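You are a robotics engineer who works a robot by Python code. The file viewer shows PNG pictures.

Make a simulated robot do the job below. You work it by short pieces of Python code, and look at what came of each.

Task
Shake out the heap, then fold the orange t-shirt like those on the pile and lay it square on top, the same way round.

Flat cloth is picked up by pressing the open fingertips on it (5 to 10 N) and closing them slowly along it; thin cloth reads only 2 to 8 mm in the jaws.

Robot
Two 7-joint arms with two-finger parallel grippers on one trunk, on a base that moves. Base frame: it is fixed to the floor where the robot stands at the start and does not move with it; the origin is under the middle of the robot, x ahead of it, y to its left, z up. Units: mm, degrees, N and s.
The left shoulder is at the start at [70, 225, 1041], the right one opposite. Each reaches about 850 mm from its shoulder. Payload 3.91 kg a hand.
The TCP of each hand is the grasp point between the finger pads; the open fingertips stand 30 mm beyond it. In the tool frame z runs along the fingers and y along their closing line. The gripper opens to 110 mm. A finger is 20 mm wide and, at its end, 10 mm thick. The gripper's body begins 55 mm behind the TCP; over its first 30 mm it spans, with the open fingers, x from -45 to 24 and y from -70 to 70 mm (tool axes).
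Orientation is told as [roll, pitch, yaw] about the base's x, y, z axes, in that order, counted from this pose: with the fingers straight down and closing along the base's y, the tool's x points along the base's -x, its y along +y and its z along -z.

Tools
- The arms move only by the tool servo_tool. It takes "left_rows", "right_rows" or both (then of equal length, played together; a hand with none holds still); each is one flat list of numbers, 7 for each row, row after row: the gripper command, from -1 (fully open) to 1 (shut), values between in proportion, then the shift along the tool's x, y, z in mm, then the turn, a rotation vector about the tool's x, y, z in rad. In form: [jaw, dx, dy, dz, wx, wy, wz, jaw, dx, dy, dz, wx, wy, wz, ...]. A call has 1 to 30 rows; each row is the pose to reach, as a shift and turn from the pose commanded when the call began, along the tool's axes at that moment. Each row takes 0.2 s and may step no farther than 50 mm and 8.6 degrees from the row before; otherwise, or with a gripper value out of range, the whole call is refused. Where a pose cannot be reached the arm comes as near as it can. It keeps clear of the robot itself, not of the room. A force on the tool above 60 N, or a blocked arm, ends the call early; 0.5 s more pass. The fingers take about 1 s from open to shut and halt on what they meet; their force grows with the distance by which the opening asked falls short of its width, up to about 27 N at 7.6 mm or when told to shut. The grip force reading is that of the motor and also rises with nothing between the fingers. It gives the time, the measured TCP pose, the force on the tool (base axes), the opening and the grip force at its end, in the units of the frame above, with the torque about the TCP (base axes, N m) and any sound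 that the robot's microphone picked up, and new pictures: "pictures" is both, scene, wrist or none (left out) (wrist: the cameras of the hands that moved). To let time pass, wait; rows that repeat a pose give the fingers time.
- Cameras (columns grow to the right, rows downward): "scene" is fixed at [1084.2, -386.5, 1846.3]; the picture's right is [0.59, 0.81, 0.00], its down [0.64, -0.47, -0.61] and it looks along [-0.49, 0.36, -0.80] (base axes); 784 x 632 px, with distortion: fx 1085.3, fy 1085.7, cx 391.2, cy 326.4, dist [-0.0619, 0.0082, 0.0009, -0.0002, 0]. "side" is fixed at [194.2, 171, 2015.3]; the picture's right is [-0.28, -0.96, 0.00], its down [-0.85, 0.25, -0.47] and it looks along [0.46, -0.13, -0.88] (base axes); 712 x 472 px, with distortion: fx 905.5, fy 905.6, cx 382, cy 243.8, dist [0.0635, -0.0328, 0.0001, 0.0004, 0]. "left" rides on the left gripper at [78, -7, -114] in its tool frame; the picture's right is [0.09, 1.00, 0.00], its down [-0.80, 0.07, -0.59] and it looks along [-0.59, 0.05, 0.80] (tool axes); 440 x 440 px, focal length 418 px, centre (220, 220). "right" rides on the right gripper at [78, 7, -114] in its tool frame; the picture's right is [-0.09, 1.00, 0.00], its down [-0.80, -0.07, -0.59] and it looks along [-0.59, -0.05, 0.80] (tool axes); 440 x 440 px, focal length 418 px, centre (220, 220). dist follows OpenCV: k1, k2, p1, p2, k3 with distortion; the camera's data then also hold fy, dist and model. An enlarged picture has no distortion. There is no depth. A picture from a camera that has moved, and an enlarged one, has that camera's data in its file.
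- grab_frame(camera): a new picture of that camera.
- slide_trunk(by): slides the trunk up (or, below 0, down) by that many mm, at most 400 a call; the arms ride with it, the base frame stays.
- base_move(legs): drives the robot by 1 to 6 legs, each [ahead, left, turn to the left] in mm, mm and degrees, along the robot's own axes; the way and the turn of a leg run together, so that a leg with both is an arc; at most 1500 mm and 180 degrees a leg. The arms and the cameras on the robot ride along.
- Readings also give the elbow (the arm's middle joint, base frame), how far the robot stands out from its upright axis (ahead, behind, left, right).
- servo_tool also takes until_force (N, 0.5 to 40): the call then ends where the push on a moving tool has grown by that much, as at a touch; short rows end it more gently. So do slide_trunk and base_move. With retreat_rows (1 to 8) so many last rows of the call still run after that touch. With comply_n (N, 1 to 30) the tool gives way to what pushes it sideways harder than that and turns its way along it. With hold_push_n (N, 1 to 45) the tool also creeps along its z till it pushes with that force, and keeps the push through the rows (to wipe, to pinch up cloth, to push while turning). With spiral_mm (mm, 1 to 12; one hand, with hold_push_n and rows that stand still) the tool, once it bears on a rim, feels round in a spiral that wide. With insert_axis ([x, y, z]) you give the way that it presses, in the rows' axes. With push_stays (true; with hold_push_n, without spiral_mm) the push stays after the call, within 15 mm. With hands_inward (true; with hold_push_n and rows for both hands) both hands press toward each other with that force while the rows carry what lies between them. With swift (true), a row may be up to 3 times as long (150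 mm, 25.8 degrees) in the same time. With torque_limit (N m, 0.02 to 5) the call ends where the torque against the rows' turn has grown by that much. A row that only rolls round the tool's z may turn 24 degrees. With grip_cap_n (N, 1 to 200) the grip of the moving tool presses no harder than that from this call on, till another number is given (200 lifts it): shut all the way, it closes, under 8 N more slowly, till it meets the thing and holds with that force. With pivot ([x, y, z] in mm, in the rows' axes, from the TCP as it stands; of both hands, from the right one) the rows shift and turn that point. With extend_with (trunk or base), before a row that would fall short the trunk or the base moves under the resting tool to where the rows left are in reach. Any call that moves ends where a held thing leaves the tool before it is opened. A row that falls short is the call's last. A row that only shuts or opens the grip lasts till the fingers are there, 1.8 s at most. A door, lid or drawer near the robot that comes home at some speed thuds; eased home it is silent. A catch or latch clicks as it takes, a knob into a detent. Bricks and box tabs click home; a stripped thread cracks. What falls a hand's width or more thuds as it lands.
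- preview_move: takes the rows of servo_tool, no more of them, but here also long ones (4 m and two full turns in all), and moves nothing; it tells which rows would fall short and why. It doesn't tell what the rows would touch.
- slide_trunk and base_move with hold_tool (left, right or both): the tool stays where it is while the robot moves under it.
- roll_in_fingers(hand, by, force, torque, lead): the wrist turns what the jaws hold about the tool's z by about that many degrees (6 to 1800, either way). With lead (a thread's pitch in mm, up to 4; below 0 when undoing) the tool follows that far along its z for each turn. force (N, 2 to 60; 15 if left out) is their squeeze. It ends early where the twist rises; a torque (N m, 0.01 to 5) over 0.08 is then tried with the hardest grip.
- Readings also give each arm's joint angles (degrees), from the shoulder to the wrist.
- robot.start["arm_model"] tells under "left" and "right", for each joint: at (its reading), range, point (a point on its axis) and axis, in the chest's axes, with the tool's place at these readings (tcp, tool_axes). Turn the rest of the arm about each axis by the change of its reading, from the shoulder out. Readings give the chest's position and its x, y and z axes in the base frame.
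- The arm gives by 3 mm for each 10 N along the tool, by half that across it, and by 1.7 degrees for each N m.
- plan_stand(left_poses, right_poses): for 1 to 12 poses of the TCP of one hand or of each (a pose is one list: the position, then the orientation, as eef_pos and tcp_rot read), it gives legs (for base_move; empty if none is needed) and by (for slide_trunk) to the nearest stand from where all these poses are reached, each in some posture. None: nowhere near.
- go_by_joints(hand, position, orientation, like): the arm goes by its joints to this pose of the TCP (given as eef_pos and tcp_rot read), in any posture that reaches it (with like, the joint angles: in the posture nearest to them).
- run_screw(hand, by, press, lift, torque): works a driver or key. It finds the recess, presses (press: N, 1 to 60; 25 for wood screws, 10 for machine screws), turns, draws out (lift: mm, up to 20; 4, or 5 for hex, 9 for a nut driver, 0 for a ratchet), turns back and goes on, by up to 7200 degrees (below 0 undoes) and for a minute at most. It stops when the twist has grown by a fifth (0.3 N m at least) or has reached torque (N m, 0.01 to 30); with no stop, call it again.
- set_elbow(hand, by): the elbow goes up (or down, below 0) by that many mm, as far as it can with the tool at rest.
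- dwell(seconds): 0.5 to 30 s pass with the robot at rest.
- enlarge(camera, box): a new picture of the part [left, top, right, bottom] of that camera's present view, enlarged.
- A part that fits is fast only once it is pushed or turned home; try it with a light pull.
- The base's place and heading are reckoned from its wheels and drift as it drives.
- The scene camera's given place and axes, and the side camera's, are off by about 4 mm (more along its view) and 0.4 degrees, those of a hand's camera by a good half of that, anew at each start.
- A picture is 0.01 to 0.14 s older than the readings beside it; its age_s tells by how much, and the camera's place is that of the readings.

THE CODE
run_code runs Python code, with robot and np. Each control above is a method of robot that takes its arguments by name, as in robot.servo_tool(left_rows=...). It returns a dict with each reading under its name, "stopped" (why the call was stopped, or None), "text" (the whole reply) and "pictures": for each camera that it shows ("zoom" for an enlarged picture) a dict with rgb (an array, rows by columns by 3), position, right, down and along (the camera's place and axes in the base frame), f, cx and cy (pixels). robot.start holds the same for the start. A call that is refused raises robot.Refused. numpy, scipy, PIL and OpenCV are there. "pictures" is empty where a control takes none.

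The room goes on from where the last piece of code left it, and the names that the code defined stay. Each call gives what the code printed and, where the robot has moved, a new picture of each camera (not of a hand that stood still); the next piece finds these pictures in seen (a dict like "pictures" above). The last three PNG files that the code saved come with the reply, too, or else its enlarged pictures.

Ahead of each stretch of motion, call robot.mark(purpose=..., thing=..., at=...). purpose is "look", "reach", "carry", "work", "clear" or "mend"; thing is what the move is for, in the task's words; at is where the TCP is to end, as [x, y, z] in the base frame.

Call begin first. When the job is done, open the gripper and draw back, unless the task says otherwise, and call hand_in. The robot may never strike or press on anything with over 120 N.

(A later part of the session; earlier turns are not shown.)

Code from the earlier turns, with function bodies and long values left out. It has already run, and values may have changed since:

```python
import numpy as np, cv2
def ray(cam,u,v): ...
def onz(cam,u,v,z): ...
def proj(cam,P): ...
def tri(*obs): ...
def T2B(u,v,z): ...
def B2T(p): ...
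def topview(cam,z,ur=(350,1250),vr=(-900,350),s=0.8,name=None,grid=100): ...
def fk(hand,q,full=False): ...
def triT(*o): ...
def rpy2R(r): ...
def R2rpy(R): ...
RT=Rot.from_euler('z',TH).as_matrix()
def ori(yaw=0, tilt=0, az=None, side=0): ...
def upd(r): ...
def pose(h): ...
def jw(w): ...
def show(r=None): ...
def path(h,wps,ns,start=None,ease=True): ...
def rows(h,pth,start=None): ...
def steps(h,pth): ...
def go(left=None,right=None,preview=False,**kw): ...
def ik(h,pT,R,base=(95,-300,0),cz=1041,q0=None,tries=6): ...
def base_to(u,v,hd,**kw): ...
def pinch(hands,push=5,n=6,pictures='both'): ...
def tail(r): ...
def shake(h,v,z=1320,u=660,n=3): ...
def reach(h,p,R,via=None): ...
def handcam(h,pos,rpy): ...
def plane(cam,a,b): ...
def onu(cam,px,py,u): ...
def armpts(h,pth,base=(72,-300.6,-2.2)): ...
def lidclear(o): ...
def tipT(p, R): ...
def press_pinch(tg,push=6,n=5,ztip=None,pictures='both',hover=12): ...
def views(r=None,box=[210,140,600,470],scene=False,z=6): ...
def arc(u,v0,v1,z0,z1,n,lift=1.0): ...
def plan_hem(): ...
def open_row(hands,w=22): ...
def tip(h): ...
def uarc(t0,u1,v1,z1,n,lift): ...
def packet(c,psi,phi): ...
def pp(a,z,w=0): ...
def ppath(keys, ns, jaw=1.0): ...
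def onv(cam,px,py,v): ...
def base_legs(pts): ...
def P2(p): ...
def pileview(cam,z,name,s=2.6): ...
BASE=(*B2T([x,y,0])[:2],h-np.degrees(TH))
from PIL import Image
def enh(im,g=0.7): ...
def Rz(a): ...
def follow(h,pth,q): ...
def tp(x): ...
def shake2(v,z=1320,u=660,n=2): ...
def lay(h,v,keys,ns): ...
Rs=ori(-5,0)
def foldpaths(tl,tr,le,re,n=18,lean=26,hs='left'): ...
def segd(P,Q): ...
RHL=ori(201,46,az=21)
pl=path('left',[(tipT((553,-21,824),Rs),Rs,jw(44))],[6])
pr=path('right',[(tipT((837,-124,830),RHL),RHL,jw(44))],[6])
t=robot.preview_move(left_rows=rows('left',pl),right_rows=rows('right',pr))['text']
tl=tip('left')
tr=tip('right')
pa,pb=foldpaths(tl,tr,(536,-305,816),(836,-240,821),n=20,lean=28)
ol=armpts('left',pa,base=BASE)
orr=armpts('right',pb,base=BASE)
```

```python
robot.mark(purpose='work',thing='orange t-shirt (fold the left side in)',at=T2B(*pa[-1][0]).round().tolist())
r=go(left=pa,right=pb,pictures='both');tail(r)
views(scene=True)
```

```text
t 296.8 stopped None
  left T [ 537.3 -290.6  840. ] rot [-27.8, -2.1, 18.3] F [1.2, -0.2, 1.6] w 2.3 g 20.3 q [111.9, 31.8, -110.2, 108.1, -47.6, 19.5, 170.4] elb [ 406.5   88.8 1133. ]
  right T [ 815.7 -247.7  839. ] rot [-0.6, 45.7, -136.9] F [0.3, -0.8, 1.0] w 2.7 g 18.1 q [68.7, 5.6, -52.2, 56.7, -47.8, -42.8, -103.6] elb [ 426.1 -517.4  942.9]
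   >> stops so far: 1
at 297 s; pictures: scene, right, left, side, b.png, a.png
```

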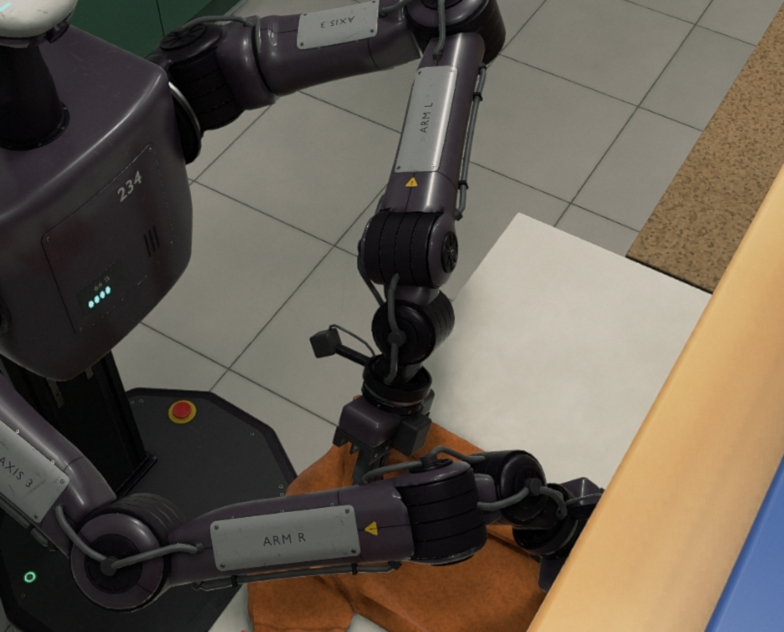

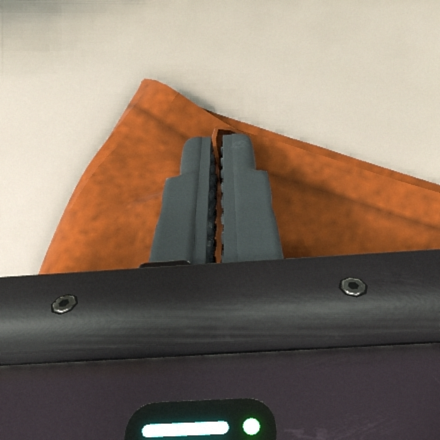

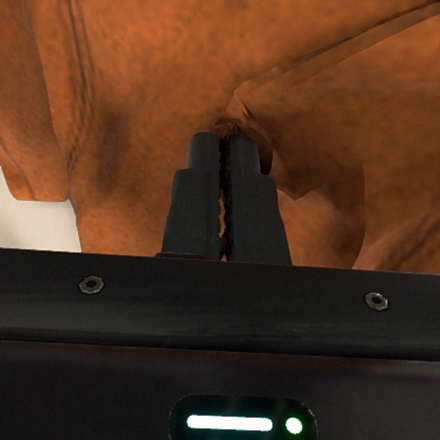

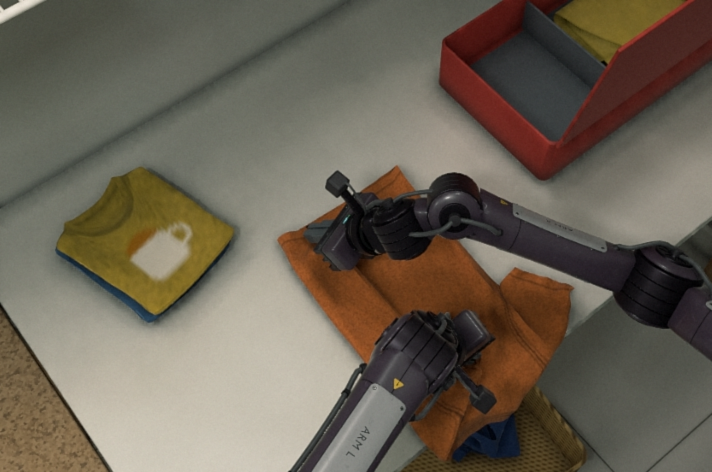

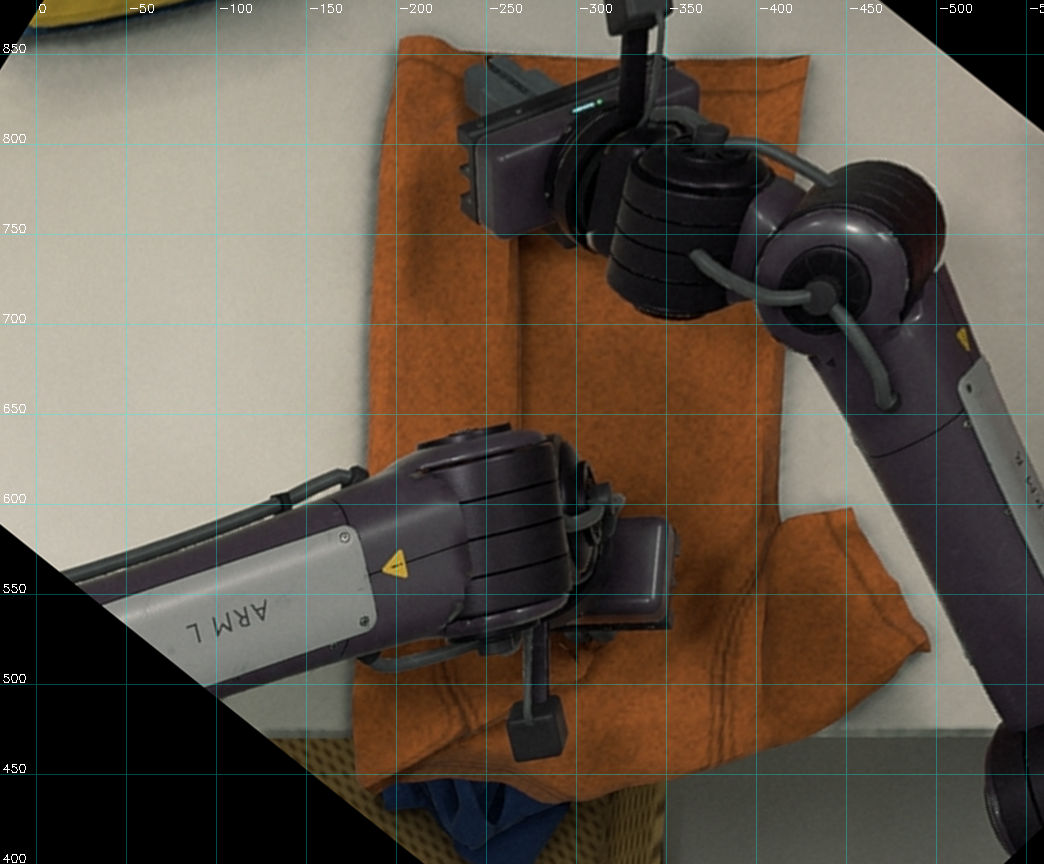

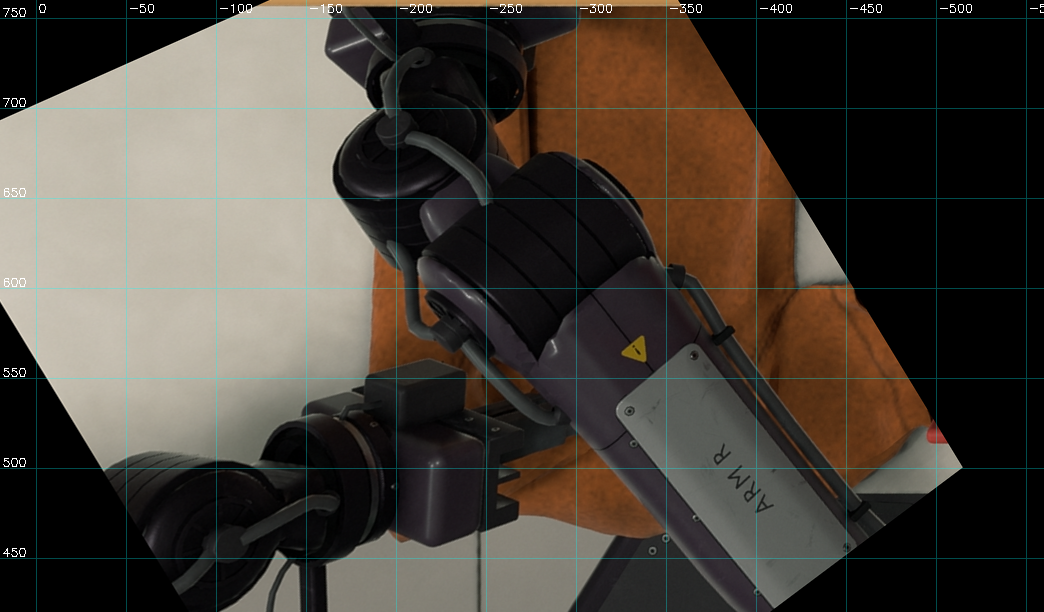

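```python
def Rl_(t): return ori(-5,t,az=-90)
W=[((541,-252,882),24),((545,-182,922),17),((542,-238,897),22),((539,-275,851),26),((537,-296,815),28)]
pa=path('left',[(tipT(p,Rl_(t)),Rl_(t),1) for p,t in W],[4,4,4,3,4])
W2=[(838,-214,846),(840,-184,856),(838,-203,846),(837,-215,833),(836,-221,821)]
pb=path('right',[(tipT(p,RHL),RHL,1) for p in W2],[4,4,4,3,4])
t=robot.preview_move(left_rows=rows('left',pa),right_rows=rows('right',pb))['text'];print(t)
if 'every row' in t:
    robot.mark(purpose='mend',thing='orange t-shirt (set the left fold to the pile\'s width)',at=T2B(*pa[-1][0]).round().tolist())
    r=go(left=pa,right=pb,pictures='both');tail(r)
    views(scene=False)
```

```text
every row is in reach
t 300.9 stopped None
  left T [ 537.3 -282.1  841.7] rot [-27.9, -2.1, 18.0] F [1.1, 1.0, 0.7] w 2.3 g 20.7 q [112.4, 33.3, -110.6, 108.7, -47.7, 20.2, 169.3] elb [ 401.9   96.1 1134. ]
  right T [ 816.1 -228.6  841.6] rot [0.1, 46.2, -136.5] F [0.4, 0.8, -0.4] w 2.7 g 18.3 q [69.3, 2.9, -52.7, 54.8, -46.0, -43.9, -104.5] elb [ 427.6 -502.9  946. ]
   >> stops so far: 1
at 301 s; pictures: scene, right, left, side, b.png
```

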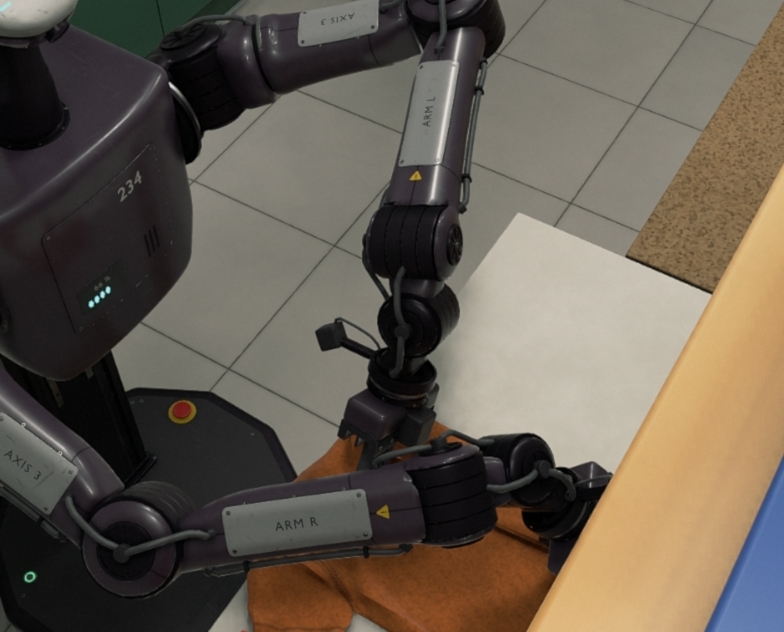

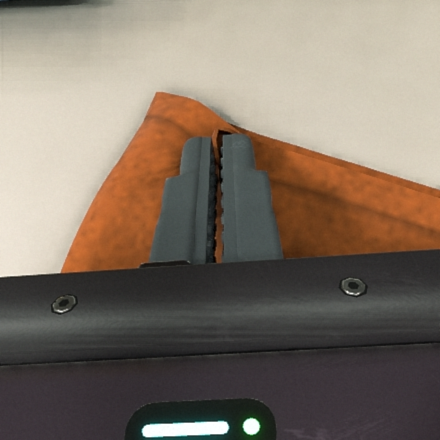

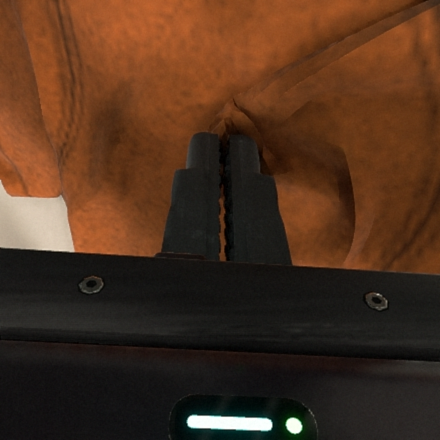

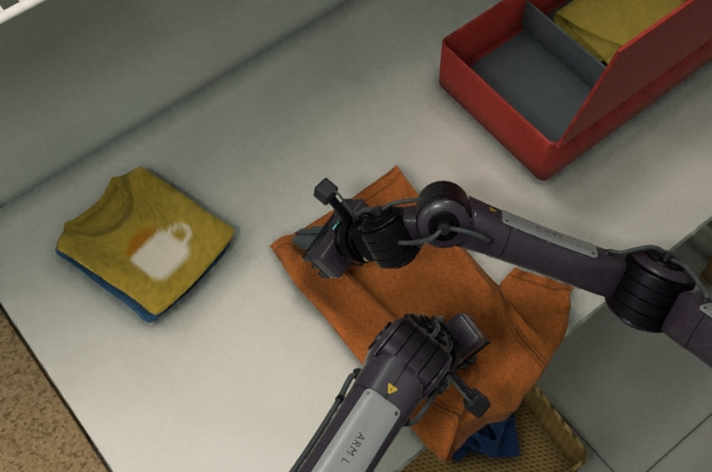

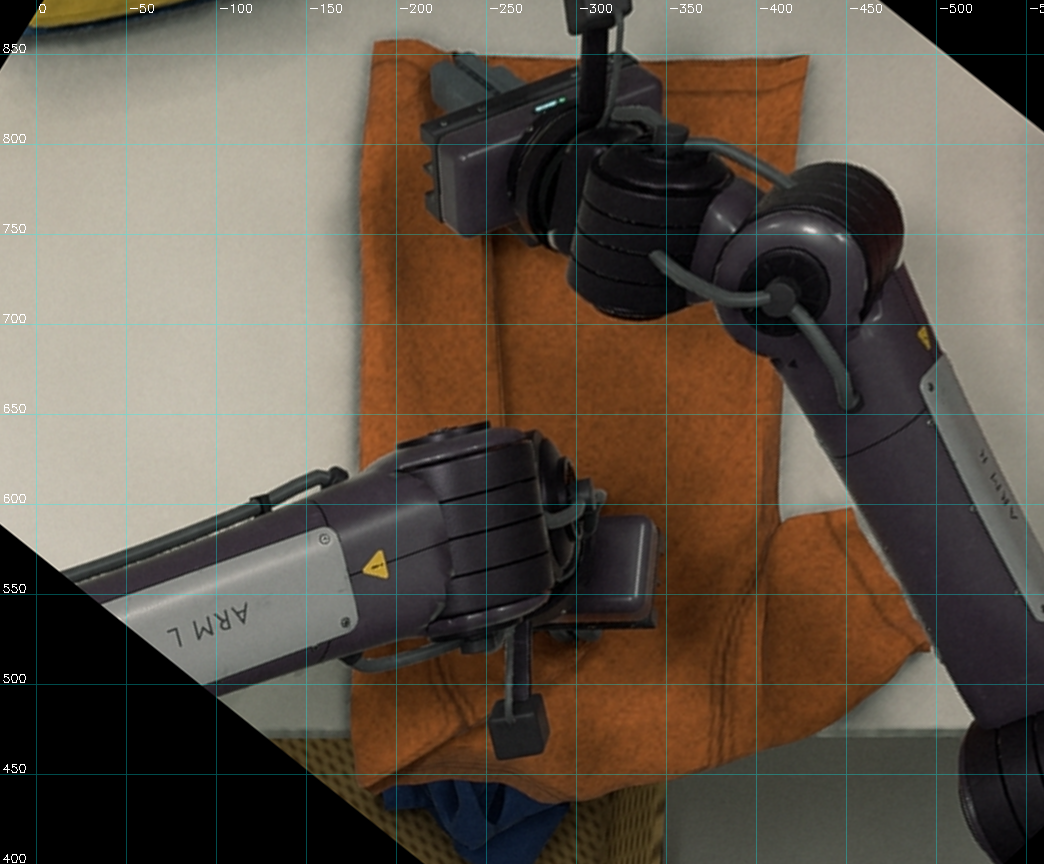

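```python
robot.mark(purpose='clear',thing='orange t-shirt (left flap)',at=T2B(537,-305,885).round().tolist())
a={}
for h in ('left','right'):
    p,R=pose(h);y=(RT.T@R)[:,1]
    a[h]=[(B2T(p)-4*y*np.sign(y[1])+np.array([0,0,1.5]),R,jw(20))]
r=go(**a,pictures='none')
Ra=Rl_(24);
pl=path('left',[(tipT((537,-318,828),Rl_(28)),Rl_(28),None),(tipT((540,-322,862),Ra),Ra,None)],[3,3])
pr=path('right',[(tipT((836,-246,832),RHL),RHL,None),(tipT((826,-290,866),RHL),RHL,None)],[3,3])
t=robot.preview_move(left_rows=rows('left',pl),right_rows=rows('right',pr))['text'];print(t)
if 'every row' in t:
    r=go(left=pl,right=pr,pictures='both');tail(r)
    views(scene=False)
```

```text
t 302.2 stopped None
  left T [ 536.9 -285.8  844.8] rot [-28.0, -2.0, 18.0] F [2.2, 1.6, -0.3] w 20.3 g 0.0 q [112.5, 32.8, -110.1, 108.5, -47.9, 20.3, 169.8] elb [ 403.4   94.4 1135. ]
  right T [ 817.3 -231.6  842.2] rot [0.1, 46.1, -136.4] F [0.4, 0.9, -0.7] w 19.9 g 0.1 q [69.4, 3.1, -52.6, 54.6, -46.4, -43.7, -104.6] elb [ 427.2 -503.8  947. ]
every row is in reach
t 304.0 stopped None
  left T [ 539.6 -310.1  889. ] rot [-23.9, -2.0, 17.8] F [0.0, -0.3, -0.8] w 20.3 g 0.0 q [116.9, 25.9, -105.8, 103.8, -54.7, 25.1, 173.5] elb [ 408.1   61.1 1162. ]
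  right T [ 805.7 -298.3  887. ] rot [0.1, 46.1, -136.5] F [0.5, -0.4, -0.8] w 19.9 g 0.1 q [69.6, 12.1, -45.9, 65.0, -59.0, -44.4, -99.0] elb [ 423.6 -552.1  951. ]
   >> stops so far: 1
at 304 s; pictures: scene, right, left, side, b.png
```

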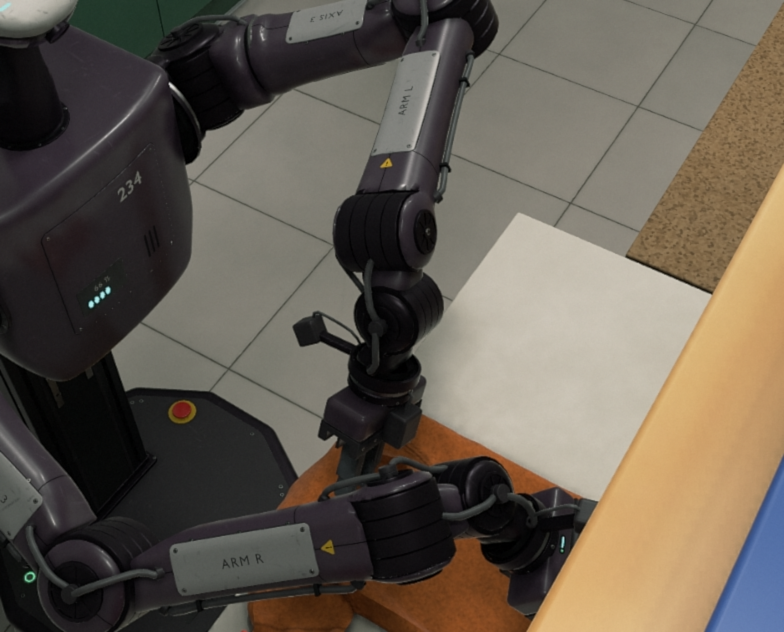

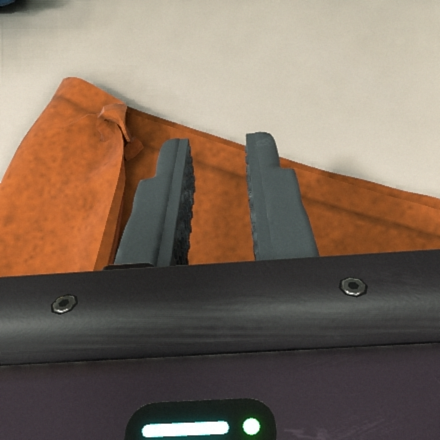

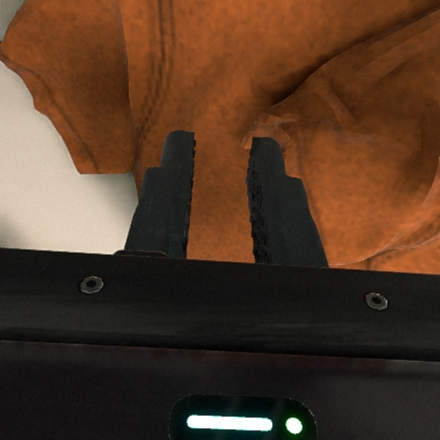

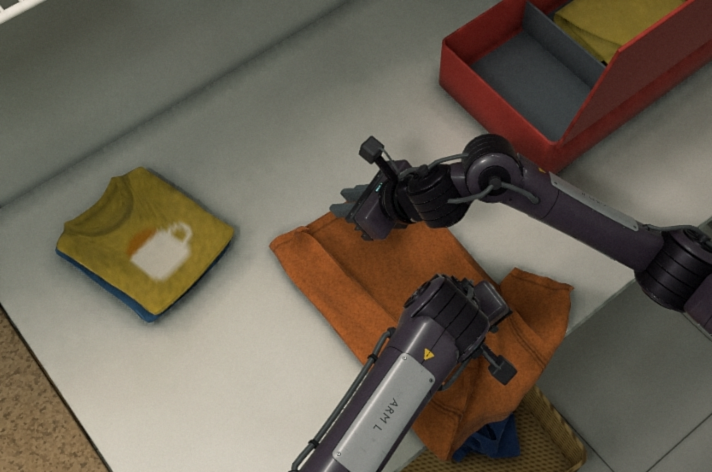

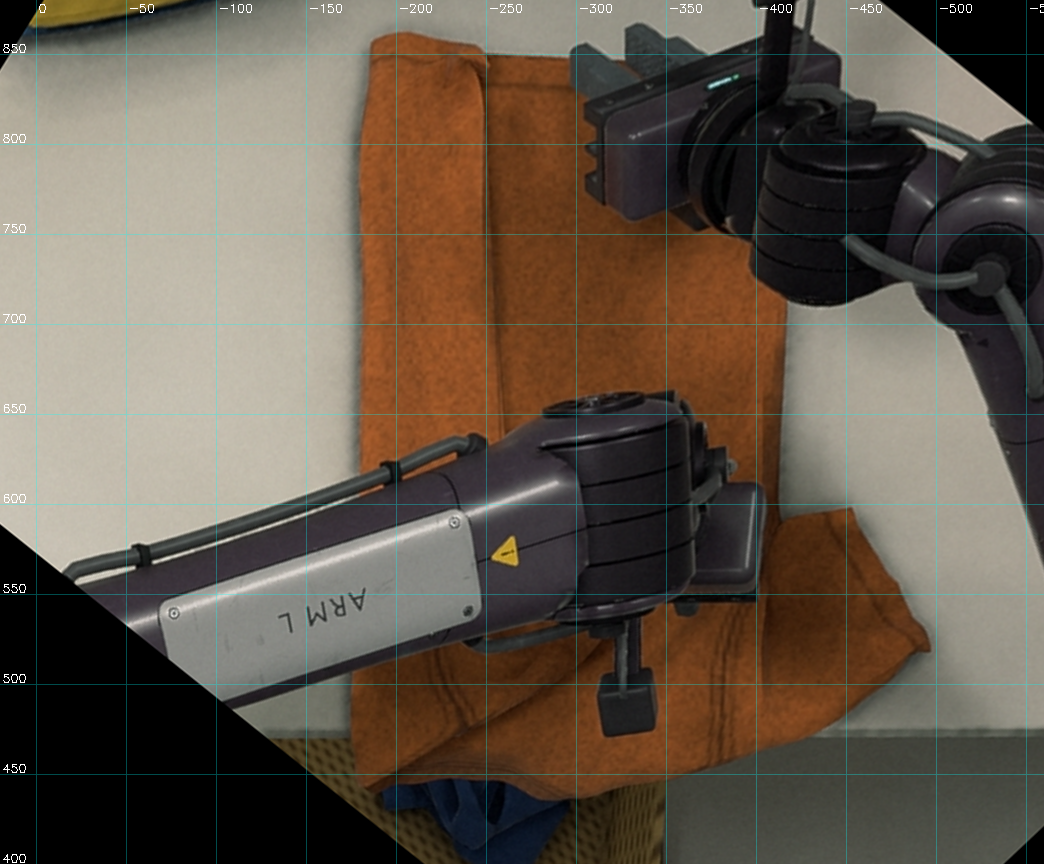

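```python
im=topview(seen['left'],808,ur=(440,660),vr=(-520,-170),s=3,name=None,grid=50);Image.fromarray(enh(im,0.6)).save('a.png')
zl=robot.enlarge(camera='left',box=[200,20,440,270])['pictures']['zoom'];Image.fromarray(enh(zl['rgb'],0.6)).resize((880,880),Image.BICUBIC).save('b.png')
RHR=ori(-18,42)
def swap(yaw_end,n=26):
    ym=201+(yaw_end-201)*0.4;ym2=201+(yaw_end-201)*0.8
    A=ori(ym,28,az=15);B=ori(ym2,8,az=10);C=ori(yaw_end,0)
    pr=path('right',[(tipT((680,-415,915),A),A,jw(30)),(tipT((560,-478,880),B),B,jw(40)),(tipT((521,-490,826),C),C,jw(44))],[10,10,n-20])
    D=ori(-14,22,az=-55);E=ori(-18,36,az=-22)
    pl=path('left',[(tipT((570,-285,885),D),D,jw(28)),(tipT((735,-340,885),E),E,jw(40)),(tipT((832,-420,830),RHR),RHR,jw(44))],[9,10,n-19])
    return pl,pr
for ye in (5,180):
    pl,pr=swap(ye,27)
    r=go(left=pl,right=pr,preview=True)
    ol=armpts('left',pl,base=BASE);orr=armpts('right',pr,base=BASE)
    print([segd(a[2],b[2]) for a,b in zip(ol,orr)]);print(lidclear(orr));print(ol[-1][1].round(),orr[-1][1].round(),orr[-1][2].round()[3:])
```

```text
[('left', (np.float64(21.2), np.float64(2.2))), ('right', (np.float64(23.5), np.float64(8.0)))]
right hand would fall short: row 25, 26, 27 (row 25: joint 3, 7 at its end (1 is at the shoulder); short by 3.0 mm and 54.0 degrees; another posture of the arm reaches the last pose; with extend_with the robot looks for a place from which the rows are in reach)
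[161, 160, 162, 166, 172, 177, 180, 179, 178, 173, 166, 159, 155, 155, 160, 169, 181, 192, 199, 202, 198, 192, 186, 181, 176, 172, 201]
[101, 99, 95, 89, 87, 88, 89, 91, 73, 59, 59, 58, 57, 66, 82, 86, 82, 81, 86, 92, 89, 86, 86, 86, 89, 93, 96]
[ 90. -21. -84.  17. -51. -18. 102.] [ 121.   47. -114.  111.  -82.   19.  144.] [[ 328. -703. 1148.]
 [ 500. -477. 1117.]
 [ 521. -490. 1046.]
 [ 521. -490.  991.]
 [ 521. -490.  856.]]
[('left', (np.float64(21.2), np.float64(2.2))), ('right', (np.float64(23.5), np.float64(2.2)))]
every row is in reach
[164, 166, 169, 175, 179, 182, 182, 180, 178, 173, 166, 159, 155, 155, 160, 169, 181, 192, 200, 202, 199, 193, 188, 183, 178, 173, 201]
[99, 94, 88, 82, 79, 80, 82, 86, 90, 92, 86, 81, 77, 75, 75, 77, 80, 85, 89, 86, 85, 84, 84, 84, 84, 84, 83]
[ 90. -21. -84.  17. -51. -18. 102.] [ 121.   47. -115.  111.  -82.   19.  -31.] [[ 327. -703. 1149.]
 [ 500. -477. 1117.]
 [ 521. -490. 1046.]
 [ 521. -490.  991.]
 [ 521. -490.  856.]]
at 304 s; pictures: scene, side, a.png, b.png
```

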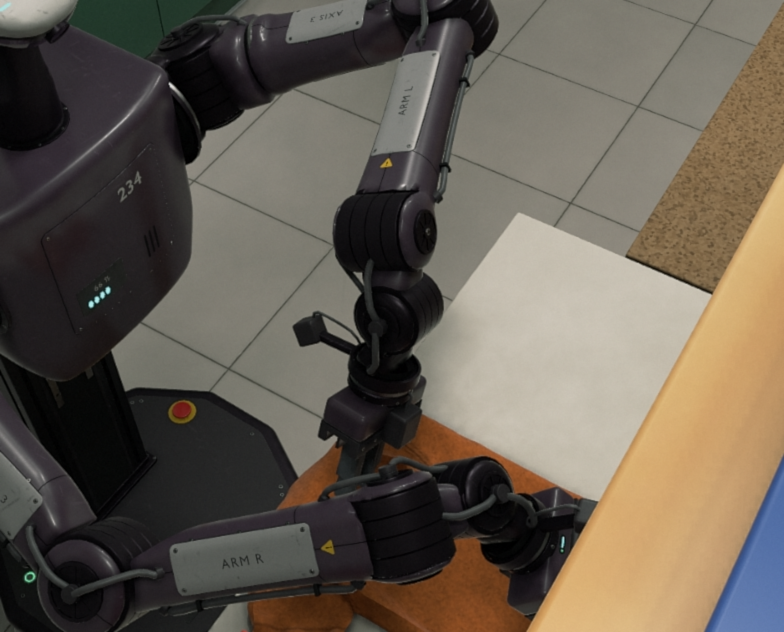

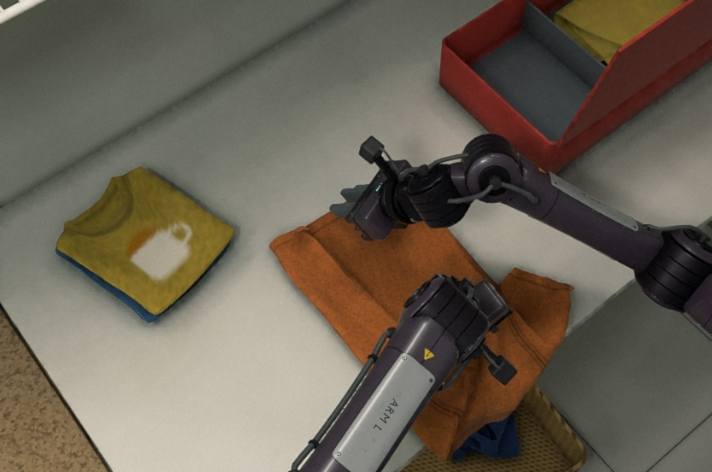

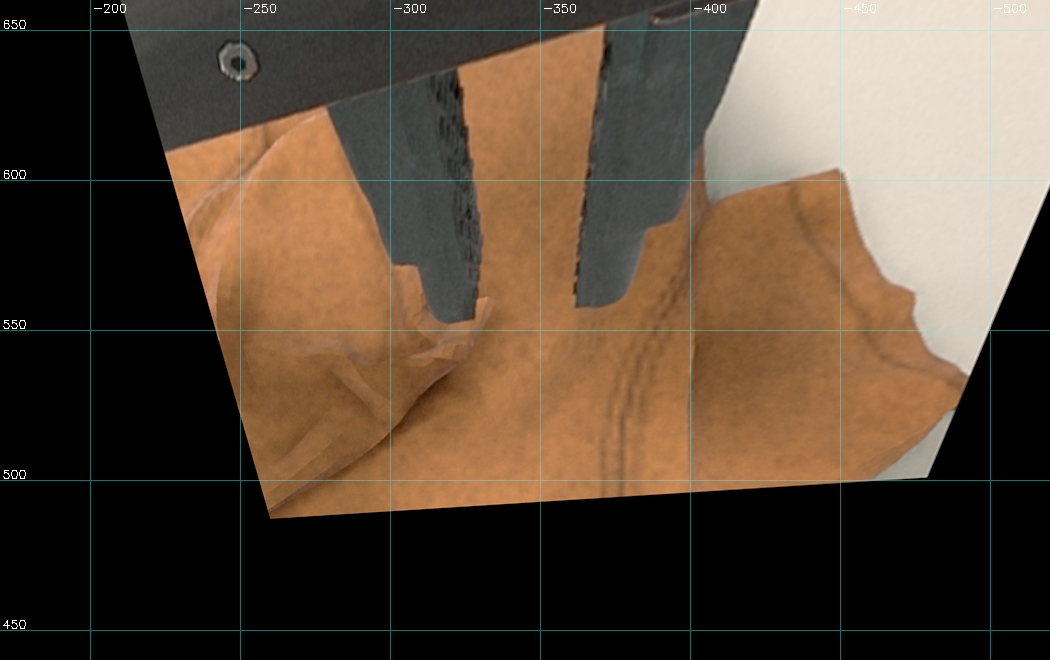

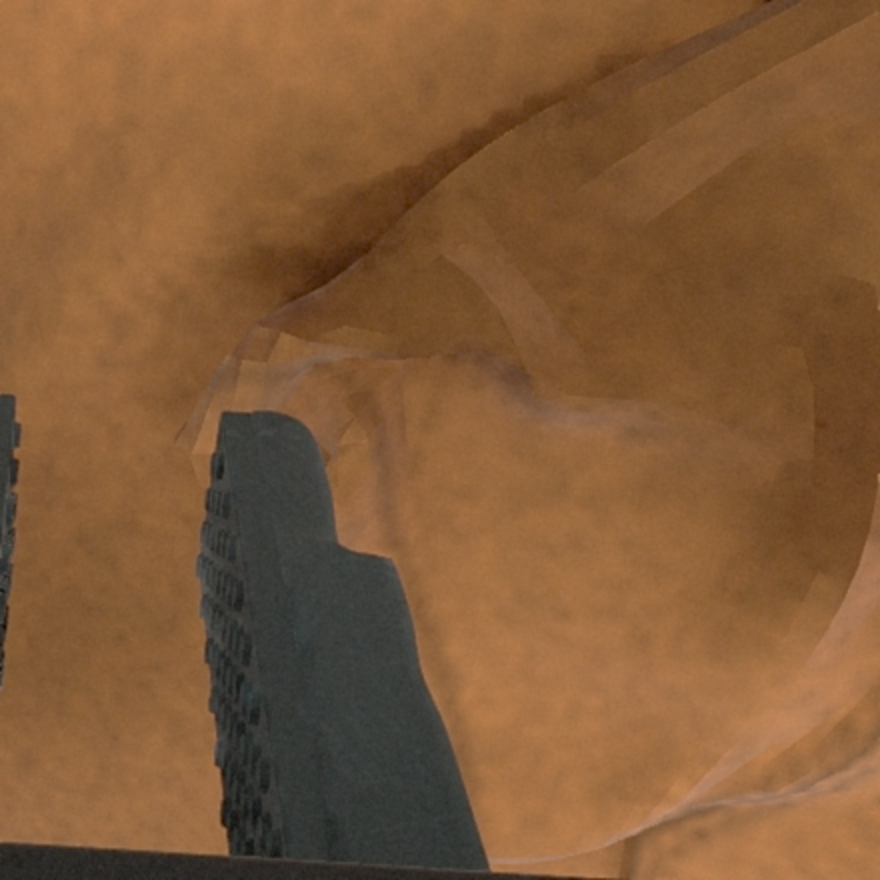

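```python
def swap(yaw_end,ns=(4,4,3),RHR=RHR):
    ym=201+(yaw_end-201)*0.4;ym2=201+(yaw_end-201)*0.8
    A=ori(ym,28,az=15);B=ori(ym2,8,az=10);C=ori(yaw_end,0)
    pr=path('right',[(tipT((680,-410,915),A),A,jw(30)),(tipT((560,-472,880),B),B,jw(40)),(tipT((524,-488,826),C),C,jw(44))],list(ns))
    D=ori(-14,22,az=-55);E=ori(-18,36,az=-22)
    pl=path('left',[(tipT((570,-285,885),D),D,jw(28)),(tipT((735,-340,885),E),E,jw(40)),(tipT((832,-418,830),RHR),RHR,jw(44))],list(ns))
    return pl,pr
for ye,RH_ in ((177,ori(-21,46)),(177,ori(-18,42)),(12,ori(-21,46))):
    pl,pr=swap(ye,RHR=RH_);YS=ye
    pa,pb=foldpaths(np.array([524,-488,802.]),np.array([836,-420,808.]),(538,-205,820),(842,-310,821),n=16,lean=28,hs='right')
    pl=pl+[(tipT((836,-420,805),RH_),RH_,0)]+pb;pr=pr+[(tipT((524,-488,801),ori(ye,0)),ori(ye,0),0)]+pa
    print(ye,robot.preview_move(left_rows=rows('left',pl),right_rows=rows('right',pr))['text'])
    ol=armpts('left',pl,base=BASE);orr=armpts('right',pr,base=BASE)
    print([segd(a[2],b[2]) for a,b in zip(ol,orr)][10:])
    cam=[np.array(p)+RT.T@R@np.array([85,7,-120]) for p,R,_ in pr]
    print([int(np.linalg.norm(np.concatenate([np.linspace(a[2][i],a[2][i+1],10) for i in range(3,7)])-c,axis=1).min()) for a,c in zip(ol,cam)][10:])
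```

```text
177 every row is in reach
[179, 179, 183, 186, 186, 183, 176, 164, 150, 135, 121, 112, 107, 107, 109, 114, 120, 127]
[156, 156, 159, 161, 161, 158, 152, 141, 126, 106, 86, 69, 59, 57, 61, 67, 73, 80]
177 every row is in reach
[192, 205, 208, 209, 209, 206, 200, 192, 182, 167, 151, 139, 132, 130, 133, 137, 144, 150]
[152, 153, 156, 158, 158, 157, 154, 147, 137, 123, 107, 92, 83, 79, 80, 82, 85, 90]
12 right hand would fall short: row 11, 12, 13, 14, 15, 16, 17, 18, 19, 20, 21 (row 11: joint 3, 7 at its end (1 is at the shoulder); short by 3.0 mm and 49.0 degrees; the last pose is in reach with the trunk moved by 250.0 mm; with extend_with the robot looks for a place from which the rows are in reach)
[179, 179, 183, 186, 186, 183, 176, 164, 150, 135, 121, 111, 107, 107, 109, 114, 120, 127]
[252, 252, 253, 253, 252, 248, 242, 234, 221, 207, 192, 180, 174, 174, 178, 185, 192, 199]
at 304 s; pictures: scene, side
```

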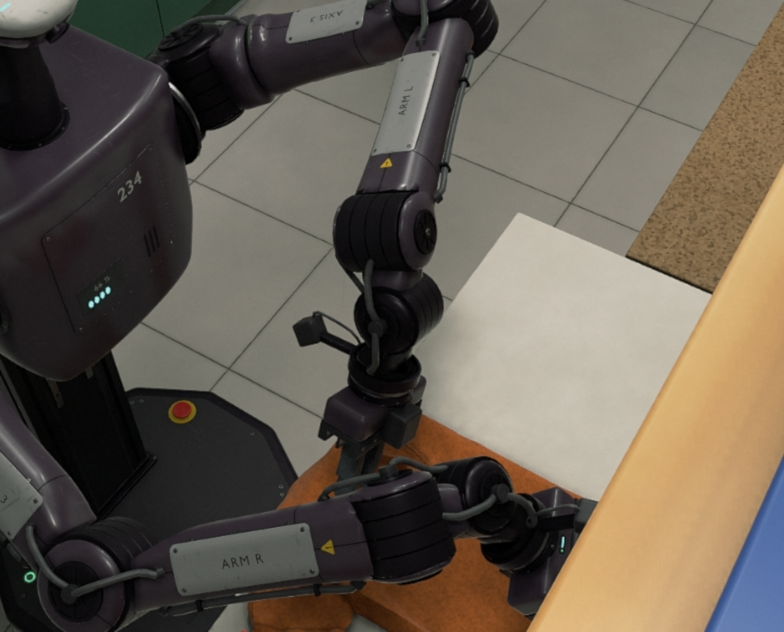

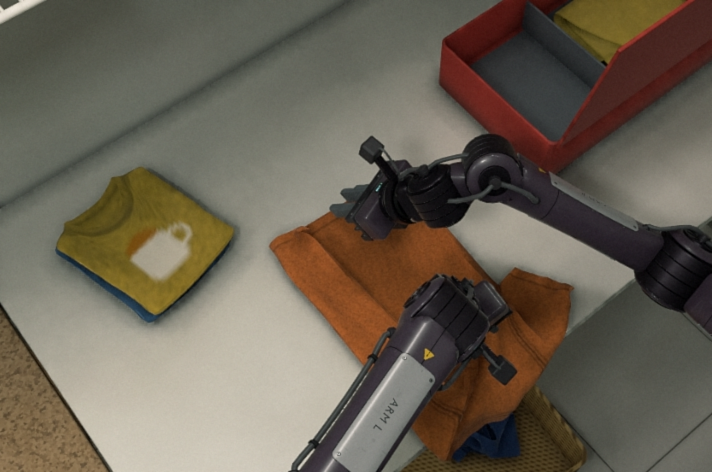

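```python
def swap2(y1,y2,y3,t1,t2,t3,az,ns=(10,10,8)):
    A=ori(y1,t1,az=az);B=ori(y2,t2,az=az);C=ori(y3,t3,az=az)
    return path('right',[(tipT((680,-405,915),A),A,jw(30)),(tipT((565,-462,880),B),B,jw(40)),(tipT((524,-488,826),C),C,jw(44))],list(ns))
for args in ((125,50,5,28,8,0,15),(125,50,5,15,0,0,15),(125,50,5,40,25,10,10),(125,50,5,35,20,8,45),(125,50,5,30,15,5,80),(120,45,20,28,8,0,15),(125,50,5,40,30,15,0)):
    pr=swap2(*args)
    print(args,robot.preview_move(right_rows=rows('right',pr))['text'][:170])
```

```text
(125, 50, 5, 28, 8, 0, 15) right hand would fall short: row 26, 27, 28 (row 26: joint 3, 7 at its end (1 is at the shoulder); short by 2.0 mm and 54.0 degrees; another posture of the arm reaches th
(125, 50, 5, 15, 0, 0, 15) right hand would fall short: row 26, 27, 28 (row 26: joint 3, 7 at its end (1 is at the shoulder); short by 2.0 mm and 54.0 degrees; another posture of the arm reaches th
(125, 50, 5, 40, 25, 10, 10) right hand would fall short: row 26, 27, 28 (row 26: joint 3, 7 at its end (1 is at the shoulder); short by 3.0 mm and 51.0 degrees; another posture of the arm reaches th
(125, 50, 5, 35, 20, 8, 45) right hand would fall short: row 25, 26, 27, 28 (row 25: joint 3, 7 at its end (1 is at the shoulder); short by 3.0 mm and 62.0 degrees; another posture of the arm reache
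(125, 50, 5, 30, 15, 5, 80) right hand would fall short: row 25, 26, 27, 28 (row 25: joint 3, 7 at its end (1 is at the shoulder); short by 2.0 mm and 62.0 degrees; another posture of the arm reache
(120, 45, 20, 28, 8, 0, 15) right hand would fall short: row 28 (row 28: joint 3, 7 at its end (1 is at the shoulder); short by 2.0 mm and 60.0 degrees; another posture of the arm reaches the last p
(125, 50, 5, 40, 30, 15, 0) right hand would fall short: row 26, 27, 28 (row 26: joint 3, 7 at its end (1 is at the shoulder); short by 2.0 mm and 48.0 degrees; another posture of the arm reaches th
at 304 s; pictures: scene, side
```

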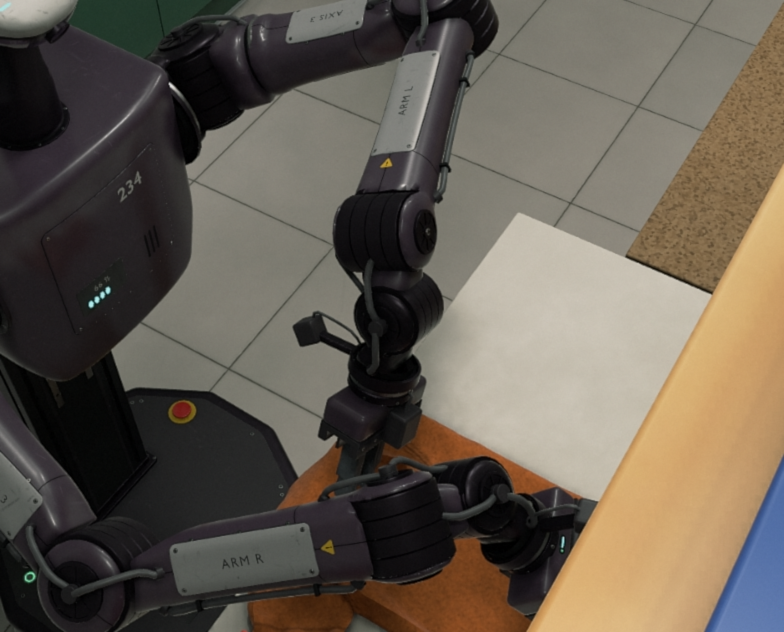

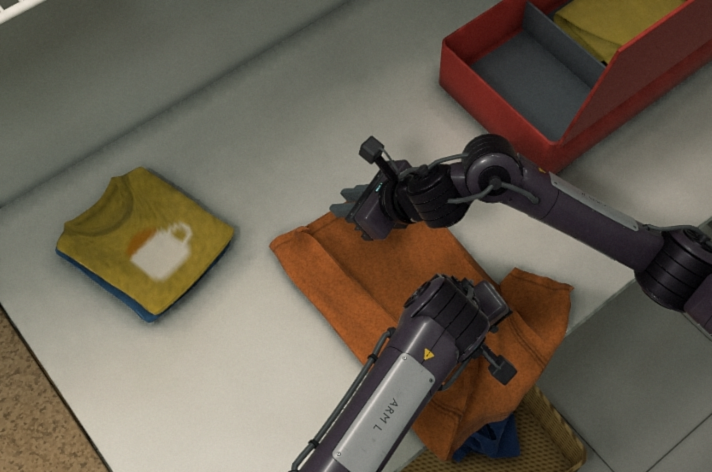

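```python
A=ori(122,24,az=15)
pr=path('right',[(tipT((665,-405,912),A),A,jw(30))],[11])
D=ori(-14,22,az=-55)
pl=path('left',[(tipT((560,-275,885),D),D,jw(28))],[11])
t=robot.preview_move(left_rows=rows('left',pl),right_rows=rows('right',pr))['text'];print(t)
print(lidclear(armpts('right',pr,base=BASE)),steps('right',pr))
if 'every row' in t:
    robot.mark(purpose='reach',thing='orange t-shirt (right sleeve tip and right hem corner)',at=T2B(524,-488,832).round().tolist())
    r=go(left=pl,right=pr,pictures='none');tail(r)
    B=ori(50,6,az=15);C=ori(5,0)
    pr=path('right',[(tipT((560,-465,878),B),B,jw(40)),(tipT((524,-488,826),C),C,jw(44))],[10,7])
    E=ori(-18,36,az=-22);RHR=ori(-18,42)
    pl=path('left',[(tipT((725,-335,885),E),E,jw(40)),(tipT((832,-418,830),RHR),RHR,jw(44))],[10,7])
    print(robot.preview_move(left_rows=rows('left',pl),right_rows=rows('right',pr))['text'])
```

```text
every row is in reach
[103, 101, 99, 96, 96, 98, 101, 104, 93, 80, 72] (np.float64(23.5), np.float64(7.3))
t 307.3 stopped None
  left T [ 552.9 -265.   912.4] rot [-14.6, -16.6, 10.4] F [0.4, -0.7, -1.2] w 26.5 g 0.0 q [124.6, 30.4, -107.7, 111.3, -59.2, 16.5, 163.9] elb [ 382.7   83.5 1188. ]
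  right T [ 652.9 -407.8  940.5] rot [-23.0, 6.9, 142.8] F [1.1, 0.2, -1.0] w 30.0 g 0.2 q [108.5, 35.5, -88.1, 93.1, -83.9, -0.5, 25.3] elb [ 380.3 -659.7 1122. ]
   >> stops so far: 1
every row is in reach
at 307 s; pictures: scene, right, left, side
```

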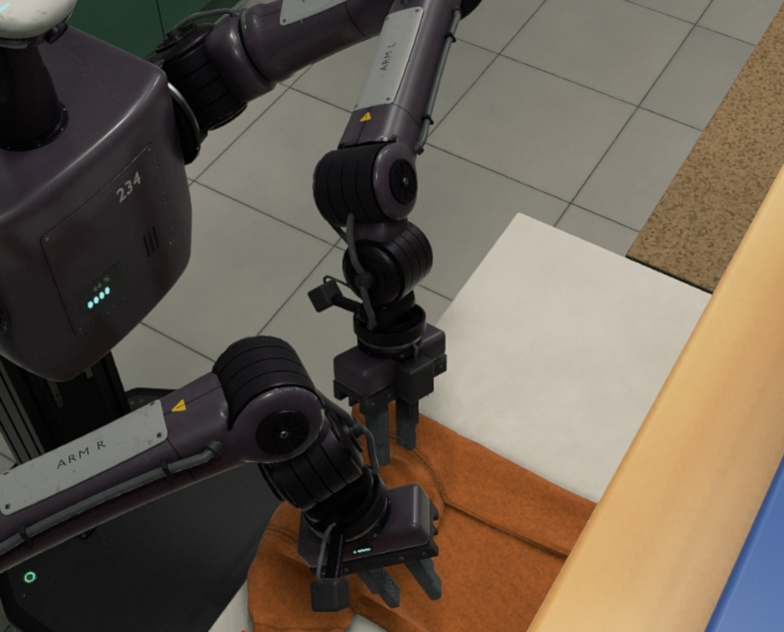

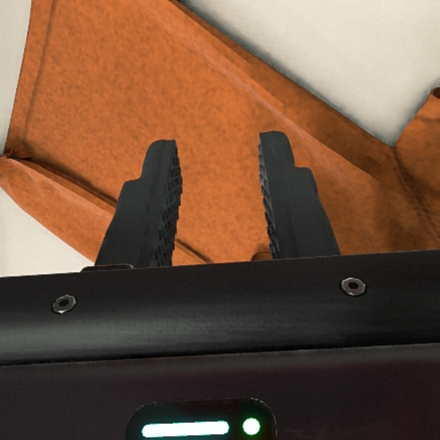

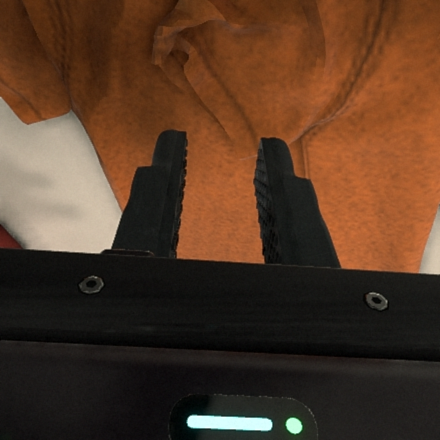

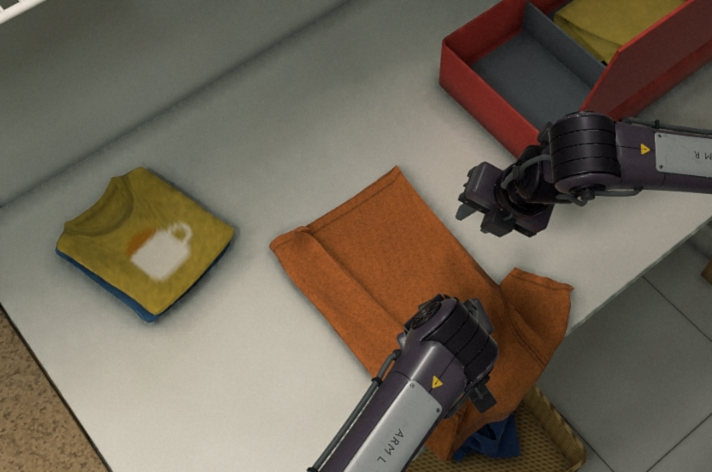

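```python
print(lidclear(armpts('right',pr,base=BASE)),steps('right',pr))
r=go(left=pl,right=pr,pictures='both');tail(r)
im=topview(r['pictures']['right'],805,ur=(460,610),vr=(-560,-410),s=4,name=None,grid=20);Image.fromarray(enh(im,0.7)).save('a.png')
im=topview(r['pictures']['left'],804,ur=(770,920),vr=(-500,-350),s=4,name=None,grid=20);Image.fromarray(enh(im,0.7)).save('c.png')
views()
```

```text
[74, 77, 72, 73, 80, 93, 97, 91, 90, 92, 97, 95, 90, 87, 88, 90, 94] (np.float64(14.3), np.float64(7.4))
t 312.0 stopped None
  left T [ 813.5 -411.4  853.9] rot [-0.2, -42.3, 4.6] F [1.6, -1.4, -0.8] w 45.2 g 0.1 q [100.9, -18.1, -122.2, 33.3, -44.7, 6.1, 138.3] elb [ 428.4 -162.5 1084. ]
  right T [ 523.8 -487.1  856.3] rot [0.0, 0.2, 27.6] F [0.0, -1.0, -2.4] w 44.1 g 0.2 q [128.4, 43.3, -122.6, 112.0, -75.6, 23.1, 147.0] elb [ 324.  -693.8 1175. ]
   >> stops so far: 1
at 312 s; pictures: scene, right, left, side, a.png, c.png, b.png
```

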